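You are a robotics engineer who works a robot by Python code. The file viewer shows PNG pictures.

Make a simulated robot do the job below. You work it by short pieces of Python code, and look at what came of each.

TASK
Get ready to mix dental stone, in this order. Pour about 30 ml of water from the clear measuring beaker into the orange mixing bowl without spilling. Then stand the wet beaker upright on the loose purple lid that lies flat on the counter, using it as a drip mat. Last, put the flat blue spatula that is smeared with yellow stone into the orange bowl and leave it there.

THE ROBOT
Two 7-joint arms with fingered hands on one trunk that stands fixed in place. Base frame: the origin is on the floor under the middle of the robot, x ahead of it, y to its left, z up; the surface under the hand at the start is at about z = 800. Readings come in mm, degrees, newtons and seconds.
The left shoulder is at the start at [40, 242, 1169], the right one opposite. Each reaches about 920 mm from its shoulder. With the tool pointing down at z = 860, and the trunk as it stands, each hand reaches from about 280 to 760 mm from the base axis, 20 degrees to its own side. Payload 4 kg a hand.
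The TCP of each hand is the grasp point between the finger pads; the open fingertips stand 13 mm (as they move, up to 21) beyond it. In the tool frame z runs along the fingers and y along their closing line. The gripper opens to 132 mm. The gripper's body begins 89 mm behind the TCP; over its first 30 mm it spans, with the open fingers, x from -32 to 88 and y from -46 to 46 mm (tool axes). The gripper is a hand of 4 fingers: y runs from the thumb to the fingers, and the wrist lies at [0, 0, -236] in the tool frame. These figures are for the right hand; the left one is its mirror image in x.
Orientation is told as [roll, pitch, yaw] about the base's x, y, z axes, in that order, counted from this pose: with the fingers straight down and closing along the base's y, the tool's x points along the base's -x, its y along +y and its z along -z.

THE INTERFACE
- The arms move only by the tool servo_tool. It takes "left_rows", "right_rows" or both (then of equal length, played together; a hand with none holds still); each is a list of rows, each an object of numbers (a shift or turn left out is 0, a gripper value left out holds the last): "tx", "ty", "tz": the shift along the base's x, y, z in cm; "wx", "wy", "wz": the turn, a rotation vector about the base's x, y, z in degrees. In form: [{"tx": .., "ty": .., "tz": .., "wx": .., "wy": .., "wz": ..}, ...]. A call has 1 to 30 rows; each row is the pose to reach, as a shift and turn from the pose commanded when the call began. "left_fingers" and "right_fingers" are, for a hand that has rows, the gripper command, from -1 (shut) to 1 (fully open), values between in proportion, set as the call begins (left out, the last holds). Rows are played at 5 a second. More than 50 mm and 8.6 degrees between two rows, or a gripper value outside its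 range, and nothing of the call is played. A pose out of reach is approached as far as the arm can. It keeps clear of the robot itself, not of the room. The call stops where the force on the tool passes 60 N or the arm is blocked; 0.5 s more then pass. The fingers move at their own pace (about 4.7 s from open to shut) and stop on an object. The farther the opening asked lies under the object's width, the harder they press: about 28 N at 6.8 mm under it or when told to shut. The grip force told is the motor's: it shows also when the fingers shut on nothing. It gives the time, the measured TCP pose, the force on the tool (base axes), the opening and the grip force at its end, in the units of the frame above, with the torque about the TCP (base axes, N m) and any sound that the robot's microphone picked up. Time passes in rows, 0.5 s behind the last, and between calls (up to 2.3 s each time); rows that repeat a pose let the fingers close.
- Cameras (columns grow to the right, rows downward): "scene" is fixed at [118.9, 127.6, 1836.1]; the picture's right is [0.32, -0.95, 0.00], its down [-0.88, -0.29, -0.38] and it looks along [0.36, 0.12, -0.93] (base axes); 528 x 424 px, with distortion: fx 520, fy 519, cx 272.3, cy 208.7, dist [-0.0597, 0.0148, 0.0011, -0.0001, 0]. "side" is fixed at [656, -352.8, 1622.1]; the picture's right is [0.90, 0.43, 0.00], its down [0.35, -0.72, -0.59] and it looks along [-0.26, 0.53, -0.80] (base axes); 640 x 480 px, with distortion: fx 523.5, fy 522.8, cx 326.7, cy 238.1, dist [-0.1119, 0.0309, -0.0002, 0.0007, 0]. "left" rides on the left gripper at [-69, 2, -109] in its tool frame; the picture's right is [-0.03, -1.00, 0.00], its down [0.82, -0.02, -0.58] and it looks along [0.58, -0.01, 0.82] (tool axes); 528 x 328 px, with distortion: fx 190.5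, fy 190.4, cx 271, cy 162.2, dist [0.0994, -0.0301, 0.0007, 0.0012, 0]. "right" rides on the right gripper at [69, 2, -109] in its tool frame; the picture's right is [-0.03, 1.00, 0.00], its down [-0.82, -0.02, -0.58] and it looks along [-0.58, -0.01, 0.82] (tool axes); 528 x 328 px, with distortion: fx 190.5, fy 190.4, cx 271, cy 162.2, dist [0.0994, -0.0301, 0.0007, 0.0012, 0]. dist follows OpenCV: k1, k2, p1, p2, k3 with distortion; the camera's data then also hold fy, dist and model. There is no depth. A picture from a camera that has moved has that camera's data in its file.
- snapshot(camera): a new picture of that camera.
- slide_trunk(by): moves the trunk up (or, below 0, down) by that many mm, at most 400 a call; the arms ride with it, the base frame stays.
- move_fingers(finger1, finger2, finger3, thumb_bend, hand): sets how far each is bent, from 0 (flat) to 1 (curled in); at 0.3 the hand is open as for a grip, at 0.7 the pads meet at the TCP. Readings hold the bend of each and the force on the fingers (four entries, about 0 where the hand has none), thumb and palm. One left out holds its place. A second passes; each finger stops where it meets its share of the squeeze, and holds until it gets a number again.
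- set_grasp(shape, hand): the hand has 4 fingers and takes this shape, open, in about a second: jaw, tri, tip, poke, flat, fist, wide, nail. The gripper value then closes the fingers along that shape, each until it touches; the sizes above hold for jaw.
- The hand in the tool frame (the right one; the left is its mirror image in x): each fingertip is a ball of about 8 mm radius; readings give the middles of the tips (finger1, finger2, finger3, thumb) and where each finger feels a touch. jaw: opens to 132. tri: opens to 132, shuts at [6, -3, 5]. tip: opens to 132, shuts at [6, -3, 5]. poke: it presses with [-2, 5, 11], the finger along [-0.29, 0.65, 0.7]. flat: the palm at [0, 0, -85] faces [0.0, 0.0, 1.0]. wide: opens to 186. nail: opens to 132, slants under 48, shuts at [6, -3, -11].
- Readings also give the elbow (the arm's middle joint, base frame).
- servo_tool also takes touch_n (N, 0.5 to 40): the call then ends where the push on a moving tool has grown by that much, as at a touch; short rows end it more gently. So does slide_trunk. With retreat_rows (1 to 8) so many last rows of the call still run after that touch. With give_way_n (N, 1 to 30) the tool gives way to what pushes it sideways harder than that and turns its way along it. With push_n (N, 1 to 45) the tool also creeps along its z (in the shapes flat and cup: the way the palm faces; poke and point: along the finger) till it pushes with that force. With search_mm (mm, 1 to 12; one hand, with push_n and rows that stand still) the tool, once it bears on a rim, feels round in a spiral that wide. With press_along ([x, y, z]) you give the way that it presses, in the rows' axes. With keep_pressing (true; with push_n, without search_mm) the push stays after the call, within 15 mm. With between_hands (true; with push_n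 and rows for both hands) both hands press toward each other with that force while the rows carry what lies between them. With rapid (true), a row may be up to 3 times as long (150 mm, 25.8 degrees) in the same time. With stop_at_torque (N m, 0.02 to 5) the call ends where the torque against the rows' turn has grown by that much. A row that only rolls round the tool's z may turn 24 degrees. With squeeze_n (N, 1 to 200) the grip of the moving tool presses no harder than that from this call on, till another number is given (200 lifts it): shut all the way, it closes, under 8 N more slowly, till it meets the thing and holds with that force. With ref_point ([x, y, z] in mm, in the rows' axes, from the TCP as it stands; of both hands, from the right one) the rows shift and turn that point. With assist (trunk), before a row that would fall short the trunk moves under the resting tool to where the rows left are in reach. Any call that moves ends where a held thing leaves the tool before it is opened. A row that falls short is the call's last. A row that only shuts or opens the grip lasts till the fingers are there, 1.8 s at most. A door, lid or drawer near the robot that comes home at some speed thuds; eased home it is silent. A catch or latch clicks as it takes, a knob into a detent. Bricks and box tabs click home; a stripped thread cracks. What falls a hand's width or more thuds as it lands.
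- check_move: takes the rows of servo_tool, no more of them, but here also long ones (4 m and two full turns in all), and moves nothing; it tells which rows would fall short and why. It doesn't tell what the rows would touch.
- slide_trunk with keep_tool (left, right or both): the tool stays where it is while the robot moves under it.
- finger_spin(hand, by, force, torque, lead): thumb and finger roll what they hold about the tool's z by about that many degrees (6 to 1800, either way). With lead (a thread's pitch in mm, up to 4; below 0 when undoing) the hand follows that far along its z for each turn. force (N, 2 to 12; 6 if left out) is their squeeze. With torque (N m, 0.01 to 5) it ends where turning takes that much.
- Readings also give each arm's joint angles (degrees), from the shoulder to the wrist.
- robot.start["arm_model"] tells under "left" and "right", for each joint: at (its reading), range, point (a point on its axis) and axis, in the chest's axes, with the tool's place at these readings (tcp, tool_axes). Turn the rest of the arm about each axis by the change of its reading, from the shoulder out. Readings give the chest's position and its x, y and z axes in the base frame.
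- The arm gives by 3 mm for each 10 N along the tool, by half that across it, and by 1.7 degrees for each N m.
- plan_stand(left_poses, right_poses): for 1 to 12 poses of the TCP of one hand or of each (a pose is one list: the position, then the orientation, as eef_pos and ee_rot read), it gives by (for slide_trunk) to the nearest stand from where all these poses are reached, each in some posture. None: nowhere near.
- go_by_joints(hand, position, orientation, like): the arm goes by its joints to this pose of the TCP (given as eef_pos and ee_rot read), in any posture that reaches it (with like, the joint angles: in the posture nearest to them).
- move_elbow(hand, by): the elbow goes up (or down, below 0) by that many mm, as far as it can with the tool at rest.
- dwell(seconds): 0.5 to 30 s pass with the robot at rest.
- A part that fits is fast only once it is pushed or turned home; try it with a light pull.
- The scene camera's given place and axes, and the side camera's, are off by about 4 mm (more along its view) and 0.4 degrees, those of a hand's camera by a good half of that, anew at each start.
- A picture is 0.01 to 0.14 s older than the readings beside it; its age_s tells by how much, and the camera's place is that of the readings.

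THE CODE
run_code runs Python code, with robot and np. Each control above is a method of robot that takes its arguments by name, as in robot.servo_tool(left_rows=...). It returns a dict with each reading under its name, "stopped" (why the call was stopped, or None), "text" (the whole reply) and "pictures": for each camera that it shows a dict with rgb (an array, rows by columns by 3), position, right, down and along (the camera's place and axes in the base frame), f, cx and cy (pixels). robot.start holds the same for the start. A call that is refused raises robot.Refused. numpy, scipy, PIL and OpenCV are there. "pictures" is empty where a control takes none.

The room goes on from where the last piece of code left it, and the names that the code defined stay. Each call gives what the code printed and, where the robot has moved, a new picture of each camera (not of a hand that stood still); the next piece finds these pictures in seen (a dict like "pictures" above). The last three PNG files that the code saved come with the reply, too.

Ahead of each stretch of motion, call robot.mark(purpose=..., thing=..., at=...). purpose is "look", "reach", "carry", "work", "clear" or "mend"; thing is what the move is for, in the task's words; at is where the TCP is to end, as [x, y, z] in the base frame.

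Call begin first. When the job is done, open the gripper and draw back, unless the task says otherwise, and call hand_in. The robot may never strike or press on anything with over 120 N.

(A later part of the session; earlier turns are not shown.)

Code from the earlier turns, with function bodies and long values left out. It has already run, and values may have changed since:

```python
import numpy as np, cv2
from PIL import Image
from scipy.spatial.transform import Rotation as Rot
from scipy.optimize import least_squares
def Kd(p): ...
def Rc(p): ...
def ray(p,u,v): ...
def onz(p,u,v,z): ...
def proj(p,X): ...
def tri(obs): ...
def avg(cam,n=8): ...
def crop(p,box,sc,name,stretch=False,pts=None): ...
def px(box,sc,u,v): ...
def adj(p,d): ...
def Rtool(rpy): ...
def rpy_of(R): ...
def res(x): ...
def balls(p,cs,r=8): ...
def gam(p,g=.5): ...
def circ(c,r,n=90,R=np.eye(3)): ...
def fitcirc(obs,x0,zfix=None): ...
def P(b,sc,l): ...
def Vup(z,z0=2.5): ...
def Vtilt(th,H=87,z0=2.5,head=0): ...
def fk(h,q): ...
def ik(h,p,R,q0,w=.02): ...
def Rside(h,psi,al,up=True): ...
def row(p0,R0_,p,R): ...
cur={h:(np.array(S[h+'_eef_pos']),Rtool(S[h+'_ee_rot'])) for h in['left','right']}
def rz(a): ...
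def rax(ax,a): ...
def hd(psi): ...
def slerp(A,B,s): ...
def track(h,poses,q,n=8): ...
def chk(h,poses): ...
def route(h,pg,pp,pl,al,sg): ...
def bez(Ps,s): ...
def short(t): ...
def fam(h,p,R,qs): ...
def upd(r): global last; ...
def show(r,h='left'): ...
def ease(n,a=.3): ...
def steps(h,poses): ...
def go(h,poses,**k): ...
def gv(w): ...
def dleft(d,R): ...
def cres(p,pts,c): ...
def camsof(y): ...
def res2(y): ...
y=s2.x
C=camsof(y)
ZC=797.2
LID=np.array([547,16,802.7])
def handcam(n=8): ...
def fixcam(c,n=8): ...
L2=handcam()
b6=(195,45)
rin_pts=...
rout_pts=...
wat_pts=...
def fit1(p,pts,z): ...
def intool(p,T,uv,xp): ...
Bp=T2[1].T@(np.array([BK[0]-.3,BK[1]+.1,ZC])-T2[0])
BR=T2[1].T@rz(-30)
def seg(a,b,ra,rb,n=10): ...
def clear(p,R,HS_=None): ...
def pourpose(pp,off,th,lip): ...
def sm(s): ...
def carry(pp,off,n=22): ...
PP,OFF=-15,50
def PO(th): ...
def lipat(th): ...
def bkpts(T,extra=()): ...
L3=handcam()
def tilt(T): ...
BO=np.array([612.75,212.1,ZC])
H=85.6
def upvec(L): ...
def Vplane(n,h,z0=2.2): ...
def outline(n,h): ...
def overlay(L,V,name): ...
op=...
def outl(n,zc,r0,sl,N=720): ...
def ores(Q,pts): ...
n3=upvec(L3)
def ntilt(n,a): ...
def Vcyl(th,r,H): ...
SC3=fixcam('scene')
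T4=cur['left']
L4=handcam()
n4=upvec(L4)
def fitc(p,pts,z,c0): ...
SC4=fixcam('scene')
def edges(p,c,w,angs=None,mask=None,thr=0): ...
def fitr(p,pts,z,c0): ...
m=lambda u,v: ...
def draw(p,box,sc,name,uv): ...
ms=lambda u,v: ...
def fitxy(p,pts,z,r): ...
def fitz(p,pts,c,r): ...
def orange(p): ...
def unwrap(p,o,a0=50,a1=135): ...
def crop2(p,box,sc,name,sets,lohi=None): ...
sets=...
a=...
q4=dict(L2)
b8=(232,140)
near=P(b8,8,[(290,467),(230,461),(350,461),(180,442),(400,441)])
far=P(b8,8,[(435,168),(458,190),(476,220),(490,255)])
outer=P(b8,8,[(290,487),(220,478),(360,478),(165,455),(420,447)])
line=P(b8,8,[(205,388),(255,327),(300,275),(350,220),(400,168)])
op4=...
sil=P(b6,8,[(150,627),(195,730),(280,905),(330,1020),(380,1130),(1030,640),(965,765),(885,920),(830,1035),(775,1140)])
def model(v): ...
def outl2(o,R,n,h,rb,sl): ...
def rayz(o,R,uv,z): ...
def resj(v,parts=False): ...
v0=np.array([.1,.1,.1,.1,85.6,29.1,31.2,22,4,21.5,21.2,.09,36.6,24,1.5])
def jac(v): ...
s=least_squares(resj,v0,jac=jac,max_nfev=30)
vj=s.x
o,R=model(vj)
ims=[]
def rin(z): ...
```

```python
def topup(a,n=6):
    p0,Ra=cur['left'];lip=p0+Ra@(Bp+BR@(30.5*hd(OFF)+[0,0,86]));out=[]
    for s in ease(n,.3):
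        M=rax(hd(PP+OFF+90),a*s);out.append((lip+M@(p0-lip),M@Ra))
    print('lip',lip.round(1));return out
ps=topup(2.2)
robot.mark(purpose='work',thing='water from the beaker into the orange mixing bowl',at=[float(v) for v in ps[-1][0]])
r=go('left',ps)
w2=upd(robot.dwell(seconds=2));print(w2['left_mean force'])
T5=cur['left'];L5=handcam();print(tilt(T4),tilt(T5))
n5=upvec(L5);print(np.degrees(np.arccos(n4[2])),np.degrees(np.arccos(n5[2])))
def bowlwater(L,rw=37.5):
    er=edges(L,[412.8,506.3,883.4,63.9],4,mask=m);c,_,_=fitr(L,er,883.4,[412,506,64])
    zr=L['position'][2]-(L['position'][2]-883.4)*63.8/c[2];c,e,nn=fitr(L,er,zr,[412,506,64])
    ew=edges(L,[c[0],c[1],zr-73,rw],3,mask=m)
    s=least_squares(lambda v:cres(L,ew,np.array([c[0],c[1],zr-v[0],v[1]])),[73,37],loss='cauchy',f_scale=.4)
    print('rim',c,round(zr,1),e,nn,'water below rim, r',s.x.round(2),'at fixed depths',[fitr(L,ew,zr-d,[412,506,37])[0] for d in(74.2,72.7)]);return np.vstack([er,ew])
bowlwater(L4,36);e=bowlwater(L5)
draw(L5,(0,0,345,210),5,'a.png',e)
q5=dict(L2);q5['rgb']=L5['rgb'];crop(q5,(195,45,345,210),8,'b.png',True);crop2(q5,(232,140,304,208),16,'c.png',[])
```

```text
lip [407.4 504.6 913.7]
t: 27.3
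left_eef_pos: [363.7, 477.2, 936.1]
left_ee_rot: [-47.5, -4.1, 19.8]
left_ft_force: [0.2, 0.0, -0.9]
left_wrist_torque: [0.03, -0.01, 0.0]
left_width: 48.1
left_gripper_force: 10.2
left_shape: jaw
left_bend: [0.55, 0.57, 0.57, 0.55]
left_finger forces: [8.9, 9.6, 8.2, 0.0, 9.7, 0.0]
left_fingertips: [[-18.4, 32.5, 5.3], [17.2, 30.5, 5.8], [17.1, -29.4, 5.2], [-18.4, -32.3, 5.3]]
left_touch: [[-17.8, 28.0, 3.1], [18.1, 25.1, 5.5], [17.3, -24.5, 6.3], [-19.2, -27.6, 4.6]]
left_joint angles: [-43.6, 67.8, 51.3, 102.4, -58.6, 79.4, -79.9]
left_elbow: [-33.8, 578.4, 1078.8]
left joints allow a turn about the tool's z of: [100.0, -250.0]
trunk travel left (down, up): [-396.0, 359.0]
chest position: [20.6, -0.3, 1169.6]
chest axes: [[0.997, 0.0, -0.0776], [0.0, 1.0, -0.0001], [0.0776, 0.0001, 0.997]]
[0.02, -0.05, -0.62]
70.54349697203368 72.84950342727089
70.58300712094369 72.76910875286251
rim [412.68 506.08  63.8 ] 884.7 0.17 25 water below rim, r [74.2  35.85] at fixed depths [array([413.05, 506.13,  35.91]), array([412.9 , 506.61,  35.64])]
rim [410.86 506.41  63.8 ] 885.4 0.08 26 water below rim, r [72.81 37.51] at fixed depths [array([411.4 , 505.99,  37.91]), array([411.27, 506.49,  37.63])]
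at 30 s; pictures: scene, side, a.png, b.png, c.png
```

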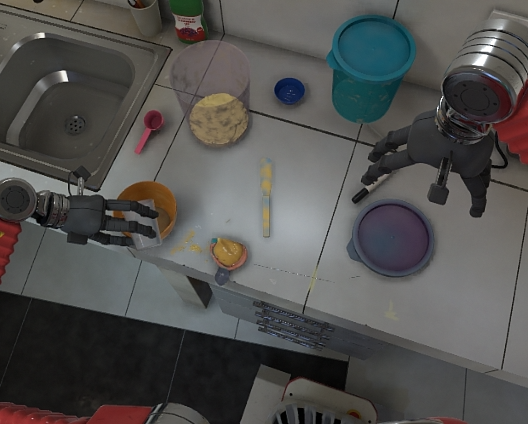

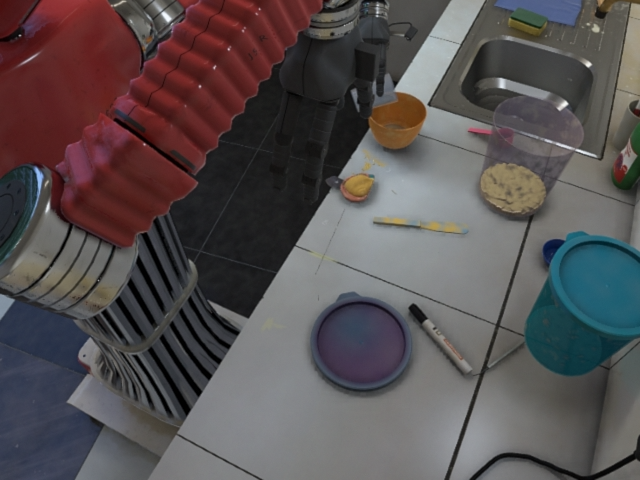

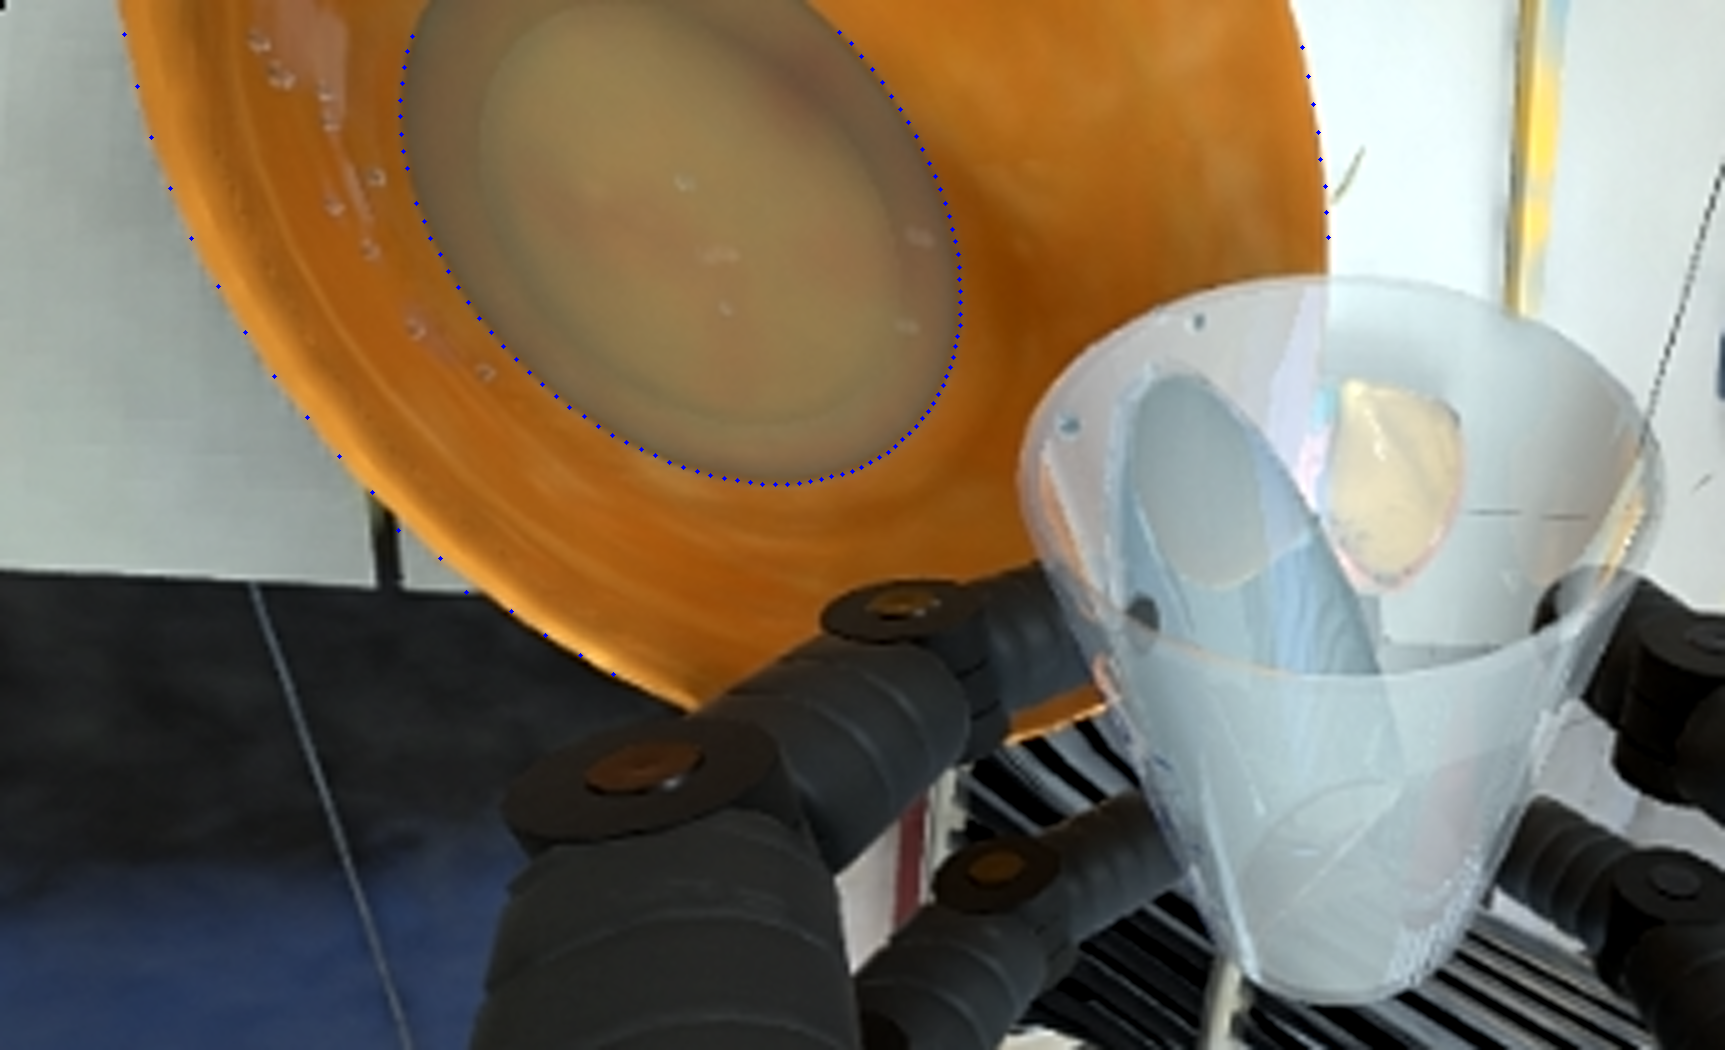

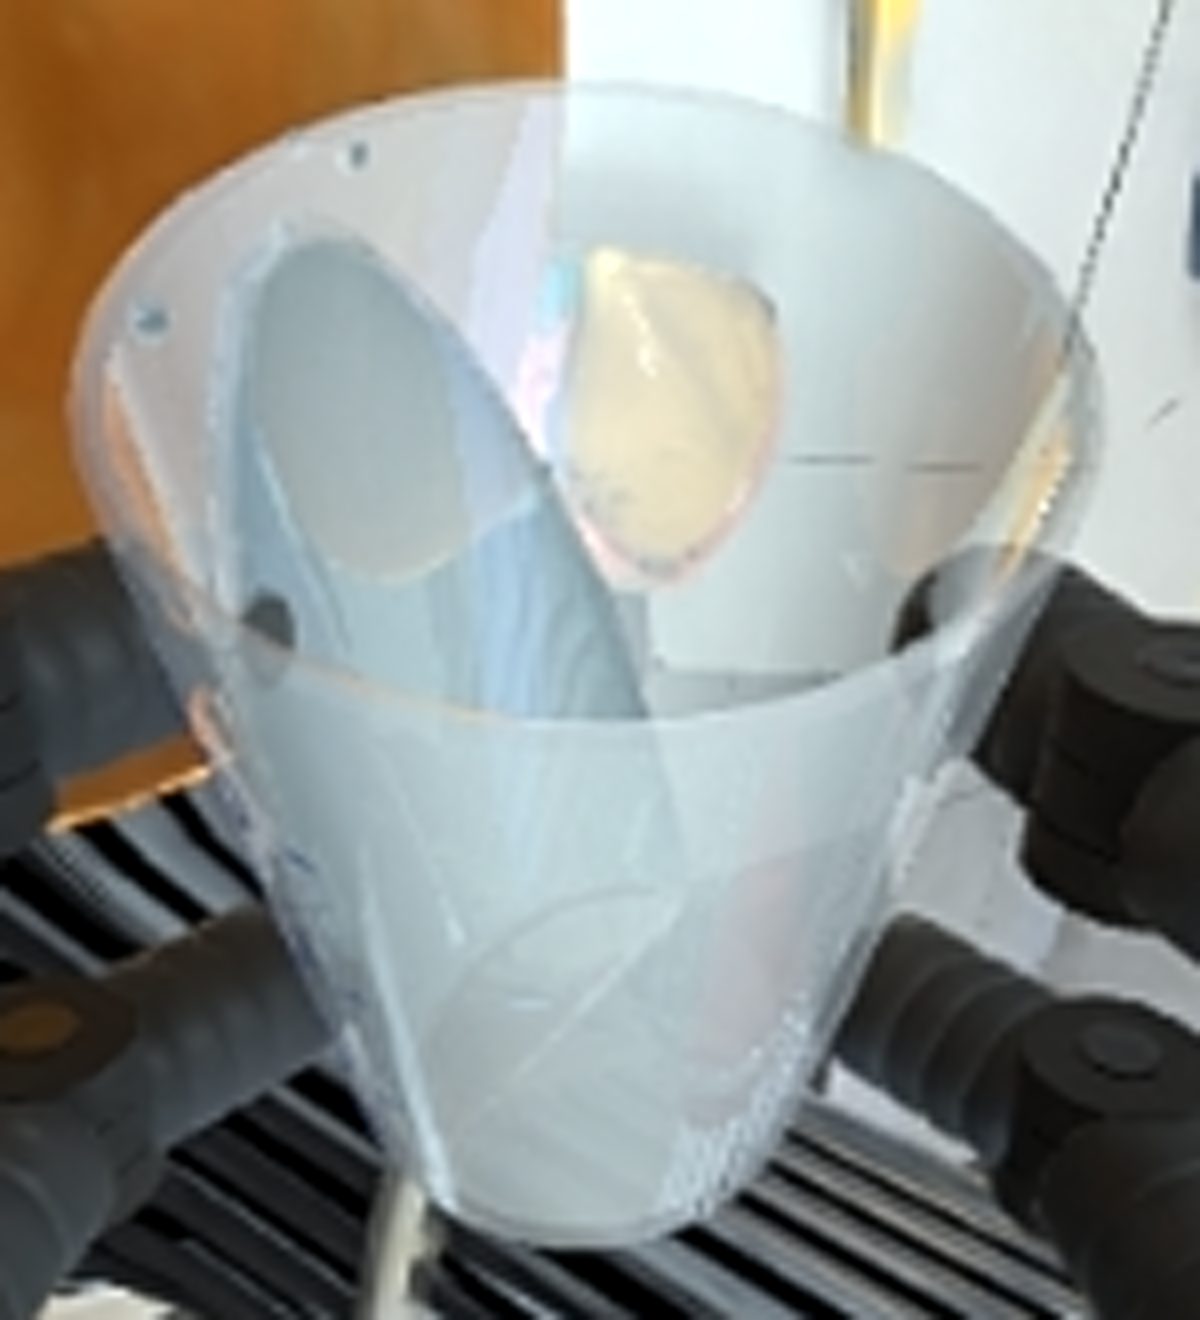

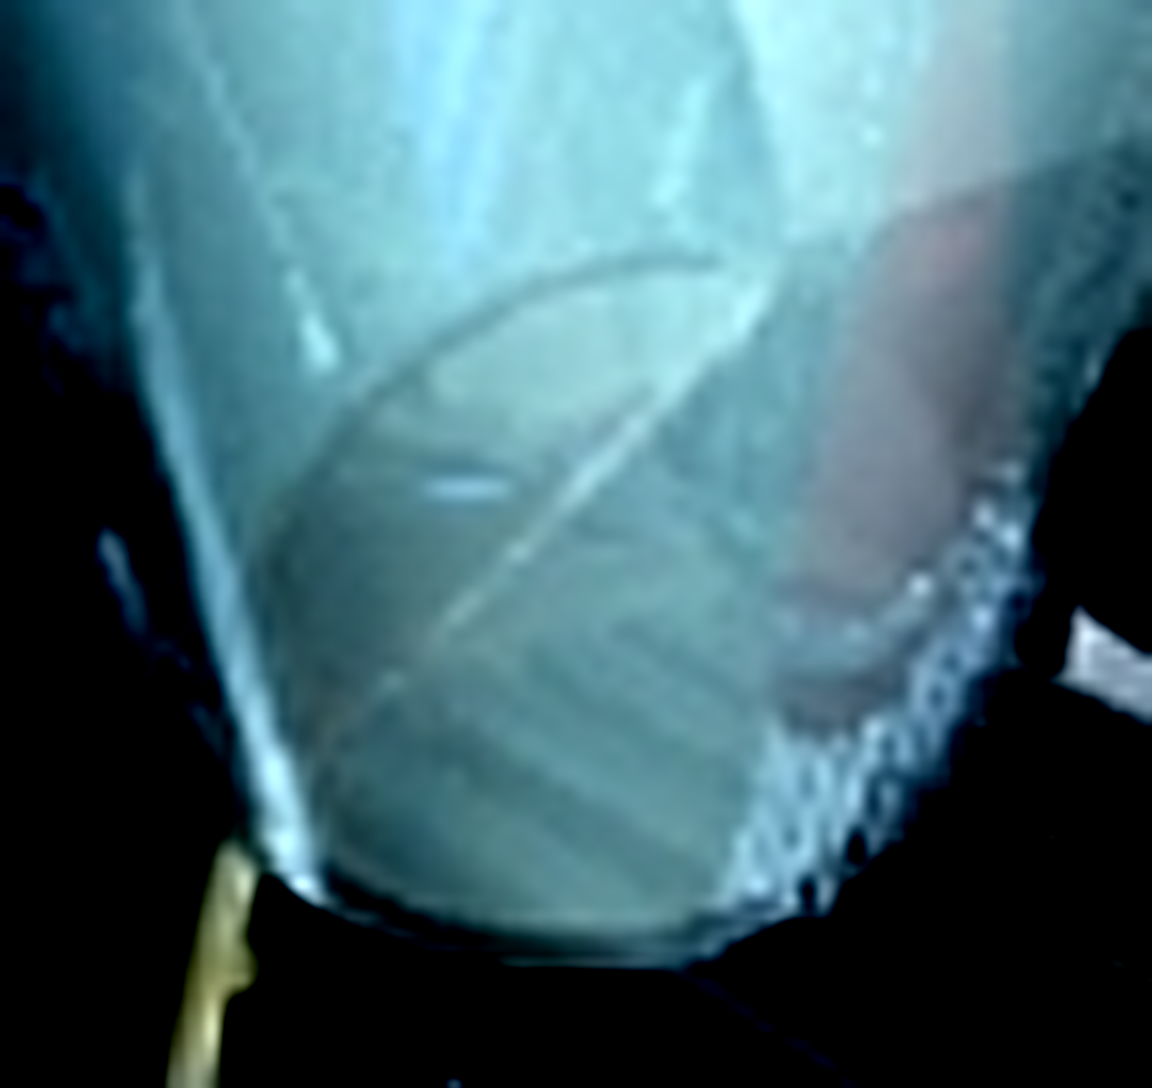

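```python
ps=topup(.9,3)
r=go('left',ps)
w3=upd(robot.dwell(seconds=1.5));print(w3['left_mean force'])
T6=cur['left'];L6=handcam();print(tilt(T6))
e=bowlwater(L6,38)
draw(L6,(0,0,345,210),4,'a.png',e)
for rw in(35.85,37.55,38,38.3): print(rw,np.pi/3*(rw**3-28.85**3)/1.17/1e3)
```

```text
lip [408.3 503.4 915.9]
t: 30.3
left_eef_pos: [363.0, 478.2, 937.1]
left_ee_rot: [-47.8, -3.6, 19.9]
left_ft_force: [0.1, -0.6, -1.3]
left_wrist_torque: [-0.02, 0.01, 0.03]
left_width: 48.1
left_gripper_force: 10.3
left_shape: jaw
left_bend: [0.55, 0.57, 0.57, 0.55]
left_finger forces: [9.0, 9.6, 8.3, 0.0, 9.8, 0.1]
left_fingertips: [[-18.4, 32.5, 5.3], [17.2, 30.5, 5.8], [17.1, -29.4, 5.2], [-18.4, -32.3, 5.3]]
left_touch: [[-17.9, 28.1, 2.7], [18.1, 24.7, 5.0], [17.2, -24.0, 6.8], [-19.3, -27.0, 4.1]]
left_joint angles: [-43.4, 68.1, 51.0, 101.8, -58.0, 79.6, -79.8]
left_elbow: [-27.3, 577.6, 1080.2]
left joints allow a turn about the tool's z of: [100.0, -250.0]
trunk travel left (down, up): [-396.0, 359.0]
chest position: [20.7, -0.3, 1169.6]
chest axes: [[0.997, 0.0, -0.0777], [0.0, 1.0, -0.0001], [0.0777, 0.0001, 0.997]]
[0.2, 0.0, -0.4]
73.2178577452253
rim [410.85 507.    63.8 ] 885.3 0.08 26 water below rim, r [72.28 38.04] at fixed depths [array([411.27, 506.39,  38.49]), array([411.15, 506.9 ,  38.2 ])]
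35.85 19.747033311735112
37.55 25.89629122628322
38 27.620503001249148
38.3 28.792905102739958
at 32 s; pictures: scene, side, a.png
```

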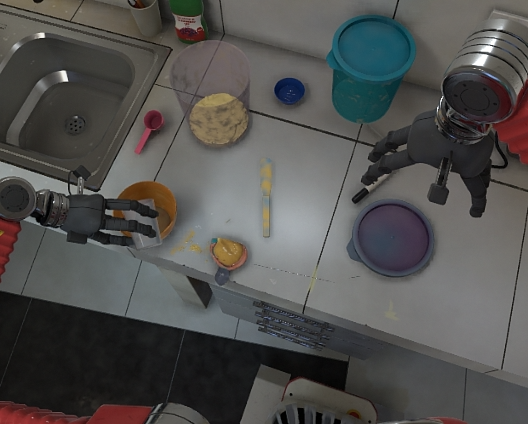

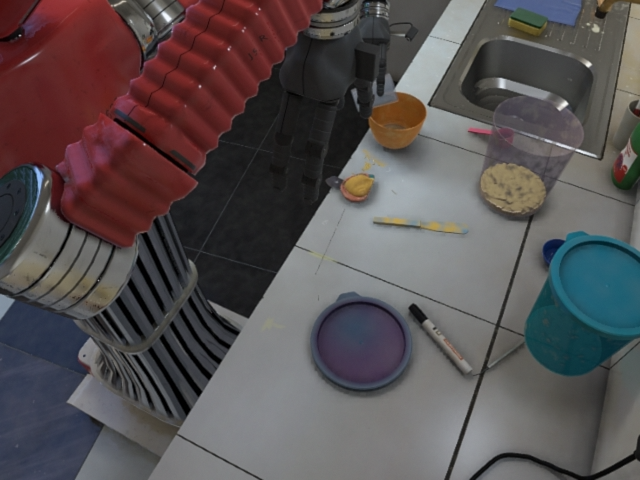

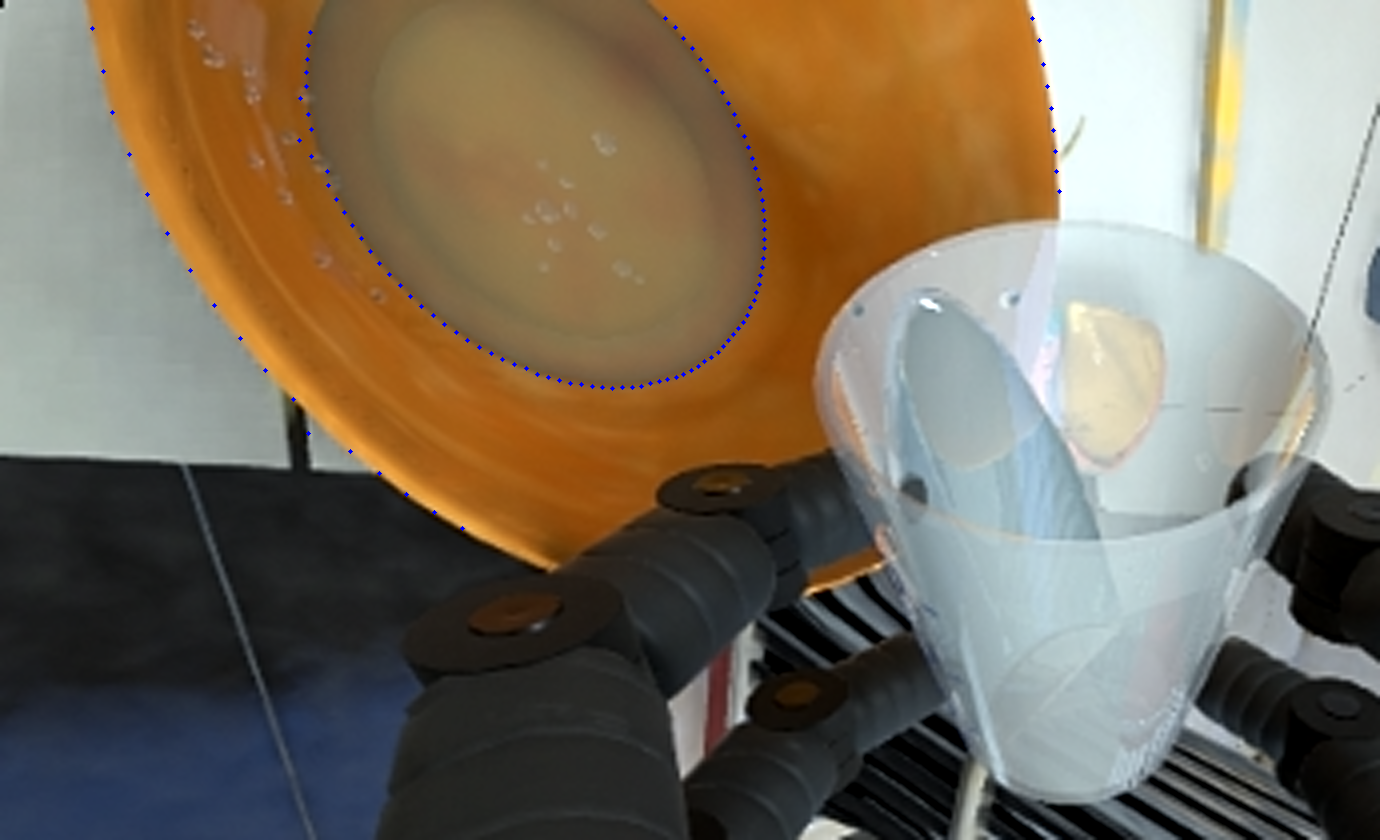

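```python
PL=-50;Rl=rz(PL)@BR.T;pl=LID-Rl@Bp
p0,Ra=cur['left'];th0=tilt(cur['left']);N=30
sp=np.r_[np.zeros(2),ease(N-2,.35)];st=np.r_[ease(15,.3),np.ones(N-15)]
dR=Ra@pourpose(PP,OFF,th0,[0,0,0])[1].T
c=[]
for s,u in zip(sp,st):
    R=slerp(dR,np.eye(3),u)@pourpose(PP+(PL-PP)*s,OFF,th0*(1-u),[0,0,0])[1]
    c.append((bez([p0,p0+[15,-130,30],pl+[0,10,150],pl+[0,0,10]],s)+np.array([0,0,9])*sm(u*3)*(1-s),R))
print(steps('left',c),[round(clear(*q)) for q in c]);print(chk('left',c))
print([( (q[0]+q[1]@Bp).round().tolist(),round(tilt(q))) for q in c[::2]])
```

```text
(np.float64(33.8), np.float64(6.9)) [17, 17, 17, 20, 22, 22, 24, 30, 39, 51, 65, 82, 100, 122, 147, 168, 186, 193, 200, 206, 211, 215, 217, 216, 215, 213, 210, 209, 208, 208]
left hand would fall short: row 14, 15 (row 14: joint 4 at its end (1 is at the shoulder); short by 35.0 mm and 3.0 degrees; another posture of the arm reaches the last pose; with assist the robot looks for a place from which the rows are in reach)
[([333.0, 452.0, 921.0], 73), ([335.0, 452.0, 918.0], 66), ([340.0, 448.0, 918.0], 53), ([350.0, 432.0, 916.0], 40), ([366.0, 400.0, 917.0], 27), ([392.0, 351.0, 920.0], 13), ([422.0, 293.0, 924.0], 3), ([450.0, 232.0, 923.0], 0), ([477.0, 171.0, 918.0], 0), ([502.0, 116.0, 907.0], 0), ([523.0, 70.0, 889.0], 0), ([538.0, 38.0, 865.0], 0), ([545.0, 22.0, 839.0], 0), ([547.0, 17.0, 821.0], 0), ([547.0, 16.0, 813.0], 0)]
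at 32 s; pictures: scene, side
```

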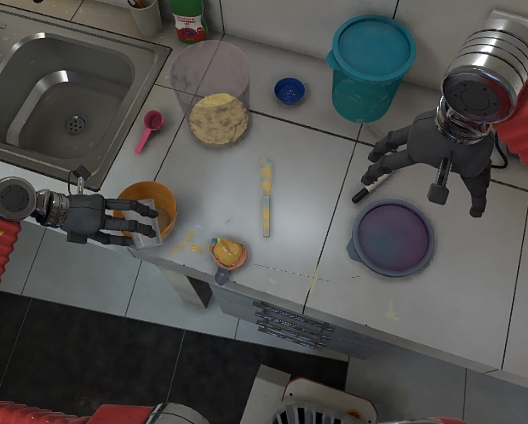

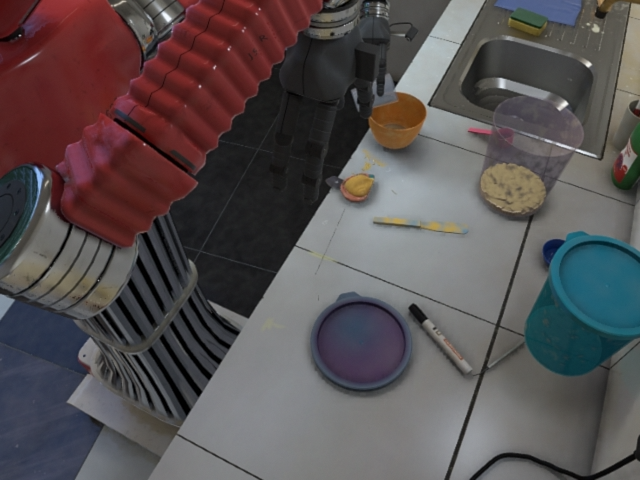

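```python
st=np.r_[ease(17,.3),np.ones(N-17)]
c=[]
for s,u in zip(sp,st):
    R=slerp(dR,np.eye(3),u)@pourpose(PP+(PL-PP)*(1-(1-s)**1.3),OFF,th0*(1-u),[0,0,0])[1]
    c.append((bez([p0,p0+[105,-105,25],pl+[10,50,140],pl+[0,0,10]],s)+np.array([0,0,12])*sm(u*3)*(1-s),R))
cl=[round(clear(*q)) for q in c];t=chk('left',c);print(steps('left',c),cl,t)
if 'every row' in t and min(cl)>=12:
    robot.mark(purpose='carry',thing='wet beaker onto the purple lid',at=[float(v) for v in pl])
    r=go('left',c);print(pl,rpy_of(Rl))
    T7=cur['left'];L7=handcam();print(tilt(T7))
    q7=dict(L2);q7['rgb']=L7['rgb'];crop(q7,(195,45,345,210),8,'b.png',True)
    crop(L7,(0,0,528,328),3,'a.png',True,np.vstack([circ(LID,73),circ(LID,1)]))
```

```text
(np.float64(32.0), np.float64(6.2)) [17, 17, 17, 20, 22, 21, 21, 24, 31, 43, 54, 69, 85, 106, 123, 139, 148, 156, 164, 173, 182, 189, 196, 201, 204, 206, 207, 207, 208, 208] every row is in reach
t: 38.3
left_eef_pos: [542.5, 20.4, 854.6]
left_ee_rot: [-0.8, -69.7, -49.3]
left_ft_force: [-1.1, -1.0, -0.6]
left_wrist_torque: [-0.04, 0.0, 0.01]
left_width: 48.1
left_gripper_force: 10.7
left_shape: jaw
left_bend: [0.55, 0.57, 0.57, 0.55]
left_finger forces: [8.9, 9.6, 8.5, 0.1, 9.9, 0.1]
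left_fingertips: [[-18.4, 32.5, 5.3], [17.2, 30.5, 5.8], [17.1, -29.4, 5.2], [-18.4, -32.3, 5.3]]
left_touch: [[-17.7, 28.3, 2.5], [18.3, 24.7, 4.4], [16.5, -24.3, 6.1], [-19.1, -27.2, 4.0]]
left_joint angles: [24.8, 33.0, -41.7, 112.3, -137.2, 33.4, -93.7]
left_elbow: [170.0, 417.9, 889.8]
left joints allow a turn about the tool's z of: [120.0, -150.0]
trunk travel left (down, up): [-396.0, 359.0]
chest position: [21.0, -0.4, 1169.0]
chest axes: [[0.9969, 0.0001, -0.0782], [-0.0001, 1.0, 0.0], [0.0782, 0.0, 0.9969]]
[543.17502289  20.3961815  845.6       ] [ -0.1 -70.  -50.2]
0.3848928800316447
at 38 s; pictures: scene, left, side, b.png, a.png
```

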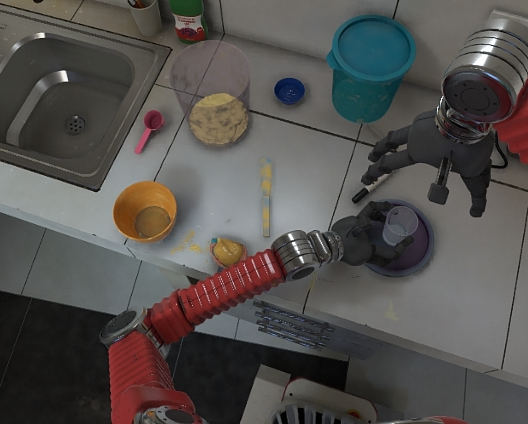

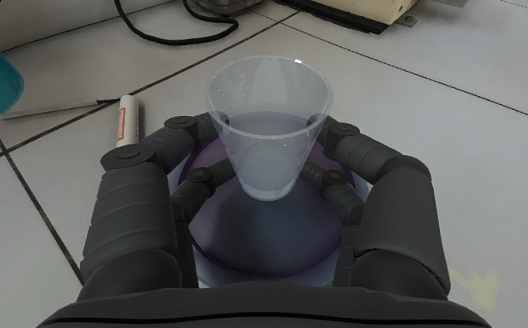

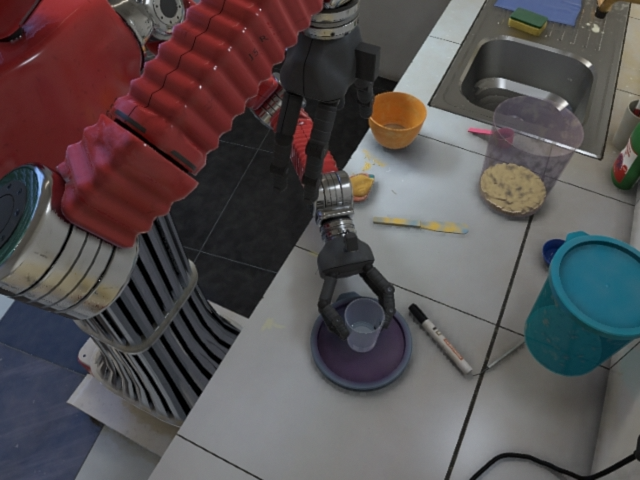

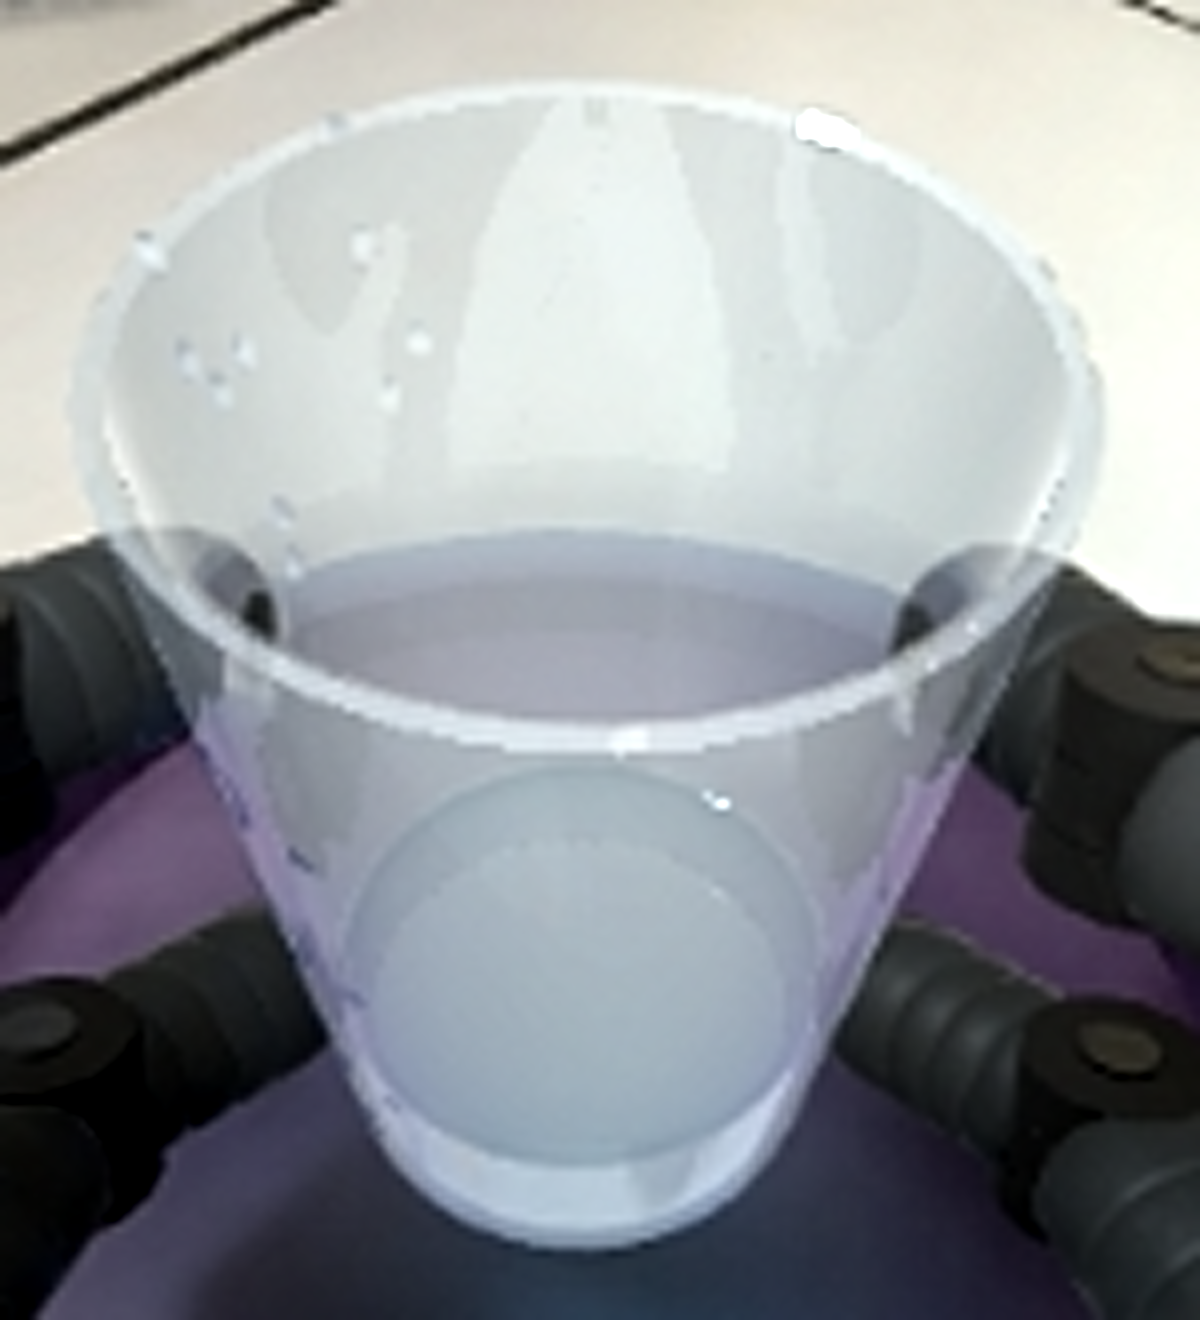

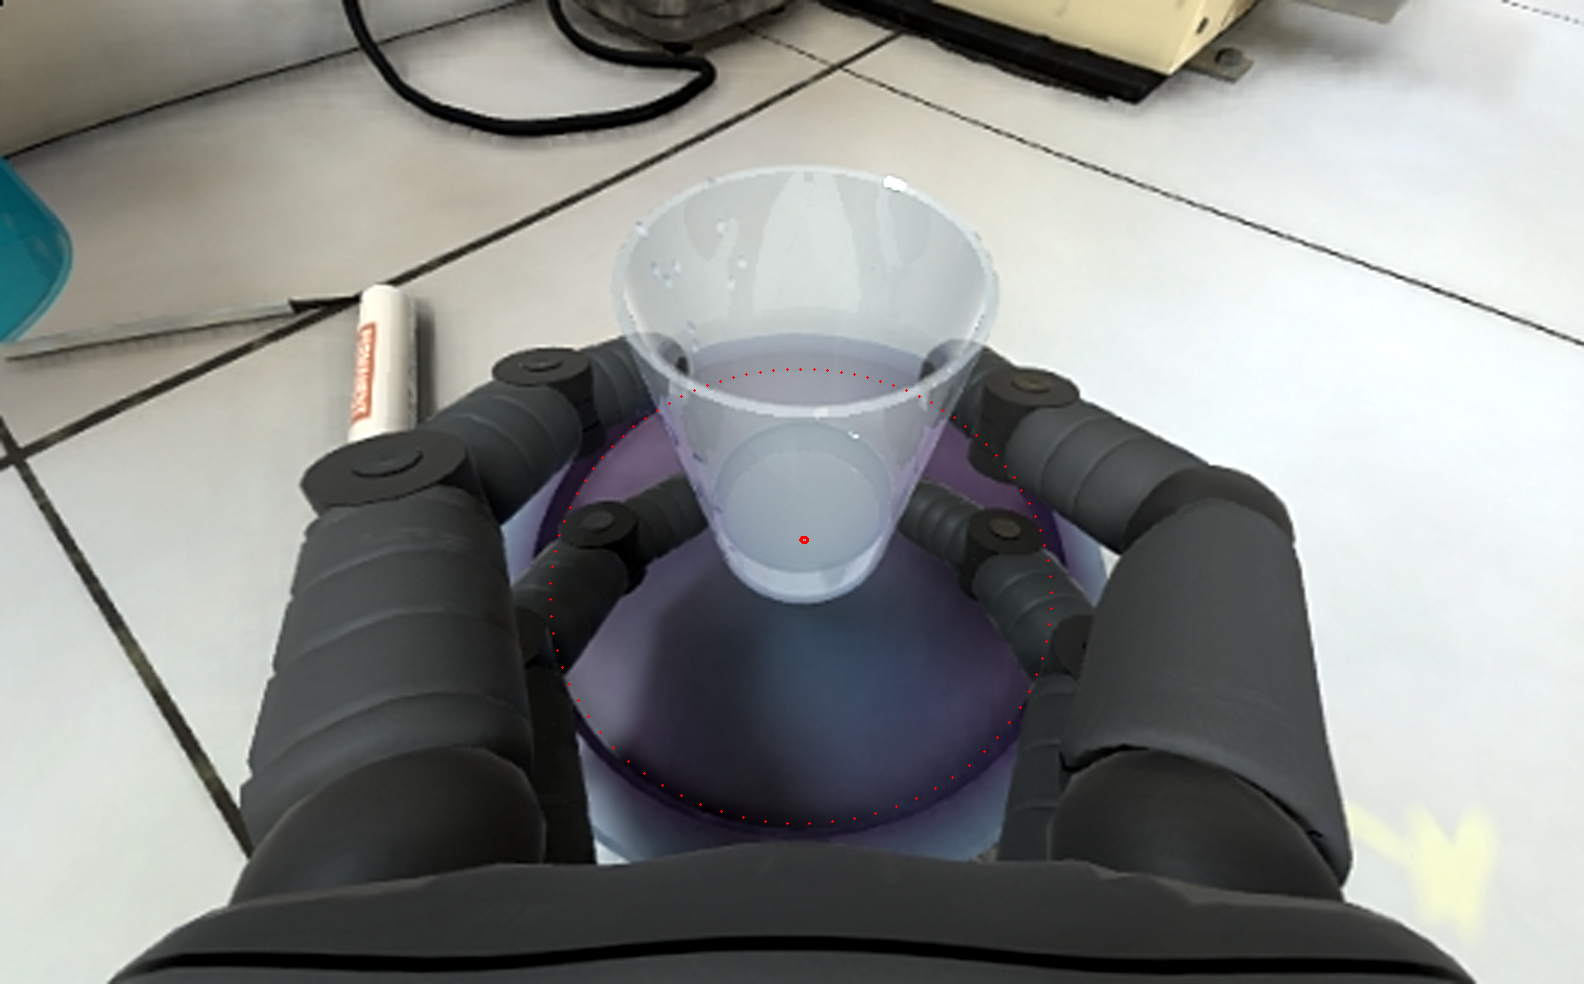

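```python
w7=P(b6,8,[(580,765),(490,781),(410,835),(360,905),(345,980),(385,1085),(470,1148),(580,1168),(690,1148),(775,1080),(818,970),(790,875),(740,815),(670,780)])
o,R=model(vj);up=np.array([0,0,1.]);hr=[]
for pts in(wat_pts,w7):
    s=least_squares(lambda v:ores(outl2(o,R,up,v[0],v[1],0),pts),[25,23.5],diff_step=1e-3);print(s.x.round(2),np.std(s.fun).round(2));hr.append(s.x)
(h1,r1),(h2,r2)=hr;poured=np.pi*(h1-h2)/3*(r1*r1+r1*r2+r2*r2)/1e3;print('poured',poured)
if 26<poured:
    p0,Ra=cur['left']
    ps=[(np.r_[pl[:2],p0[2]-d],Rl) for d in(2,4.5,6.5,8,9,10,11,12,13,14,15)]
    r=go('left',ps,touch_n=2.5)
```

```text
[36.11 24.65] 0.36
[19.23 23.44] 0.47
poured 30.659214943574334
t: 40.4
left_eef_pos: [544.2, 20.5, 845.6]
left_ee_rot: [0.3, -69.8, -51.0]
left_ft_force: [-0.2, 0.8, 1.7]
left_wrist_torque: [0.03, 0.0, 0.01]
left_width: 48.1
left_gripper_force: 10.4
left_shape: jaw
left_bend: [0.55, 0.57, 0.57, 0.55]
left_finger forces: [9.1, 10.1, 9.3, 0.0, 9.9, 0.1]
left_fingertips: [[-18.4, 32.5, 5.3], [17.2, 30.5, 5.8], [17.1, -29.4, 5.2], [-18.7, -32.5, 4.5]]
left_touch: [[-17.7, 28.1, 3.3], [18.4, 25.1, 5.5], [17.0, -24.7, 6.1], [-18.7, -27.0, 4.3]]
left_joint angles: [25.1, 33.4, -42.8, 110.8, -135.9, 31.4, -95.5]
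left_elbow: [169.0, 419.7, 890.7]
left joints allow a turn about the tool's z of: [120.0, -160.0]
trunk travel left (down, up): [-396.0, 360.0]
chest position: [20.7, -0.4, 1169.0]
chest axes: [[0.997, 0.0, -0.0779], [0.0, 1.0, 0.0], [0.0779, 0.0, 0.997]]
stopped in row 8 (left hand): the force on the tool changed by as much as was asked; the commanded pose now lies on the row's line, as far along as the tool got
at 40 s; pictures: scene, left, side
```

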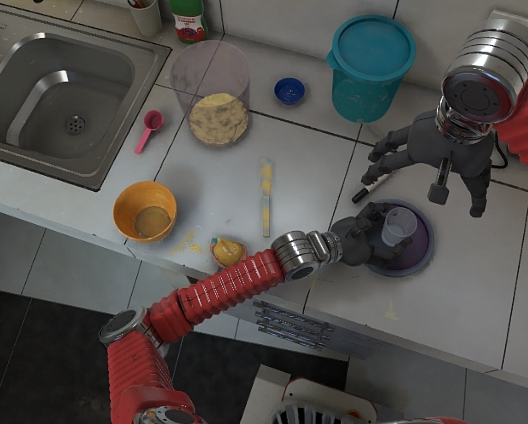

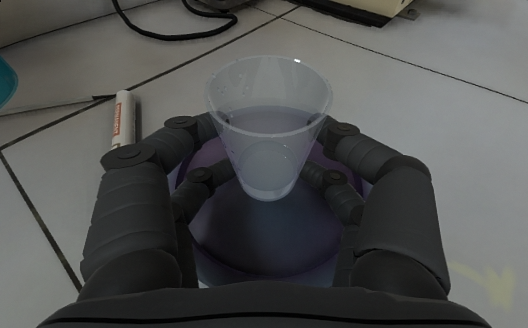

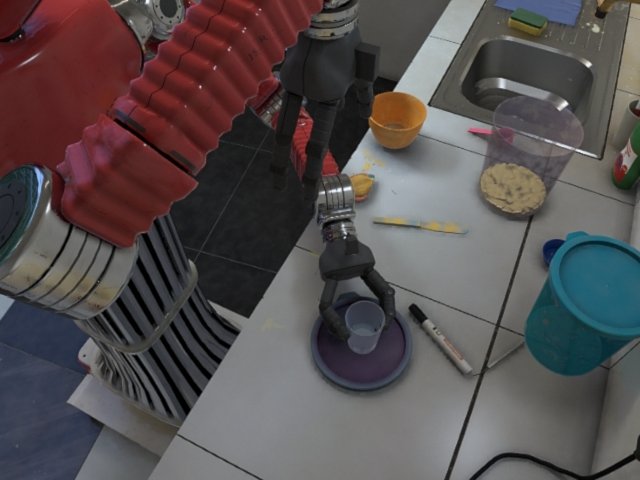

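```python
def ortho(p,c,psi,z,L=(-70,150),W=25,sc=7):
    a,b=np.meshgrid(np.arange(L[0]*sc,L[1]*sc)/sc,np.arange(W*sc,-W*sc,-1)/sc)
    Q=np.r_[c[:2],z]+a[...,None]*hd(psi)+b[...,None]*hd(psi+90)
    q=proj(p,Q.reshape(-1,3)).reshape(*a.shape,2).astype(np.float32)
    im=cv2.remap(np.asarray(p['rgb'],np.float32),q[...,0],q[...,1],cv2.INTER_CUBIC);hi=np.percentile(im,99);im=np.ascontiguousarray(np.clip((im-.3*hi)/(.75*hi)*255,0,255).astype(np.uint8))
    for u in range(L[0],L[1],10):
        for v in(-10,0,10): cv2.circle(im,((u-L[0])*sc,(W-v)*sc),3 if u==0 else 1,(255,0,0),-1)
    return im
SP=np.array([507.1,285.3]);SPSI=18.7
Image.fromarray(np.vstack([ortho(p,SP,SPSI,803.5) for p in(C['scene'],C['side'],C['L1'],L3)])).save('a.png')
p0,Ra=cur['left'];RET=p0-70*hd(-50)+[0,0,60];Rs=Rtool([0,0,SPSI]);HOV=np.array([*SP,845.])
ps=[(bez([RET,RET+[0,70,50],HOV+[0,-10,80],HOV],s),slerp(Ra,Rs,s)) for s in ease(19)]
print(chk('left',[(RET,Ra)]+ps+[(HOV-[0,0,45],Rs),(HOV+[0,0,60],Rs),([413,430,960],rax(hd(175),45)@Rtool([0,0,85])),([407,435,890],rax(hd(175),45)@Rtool([0,0,85]))]))
```

```text
every row is in reach
at 40 s; pictures: scene, side, a.png
```

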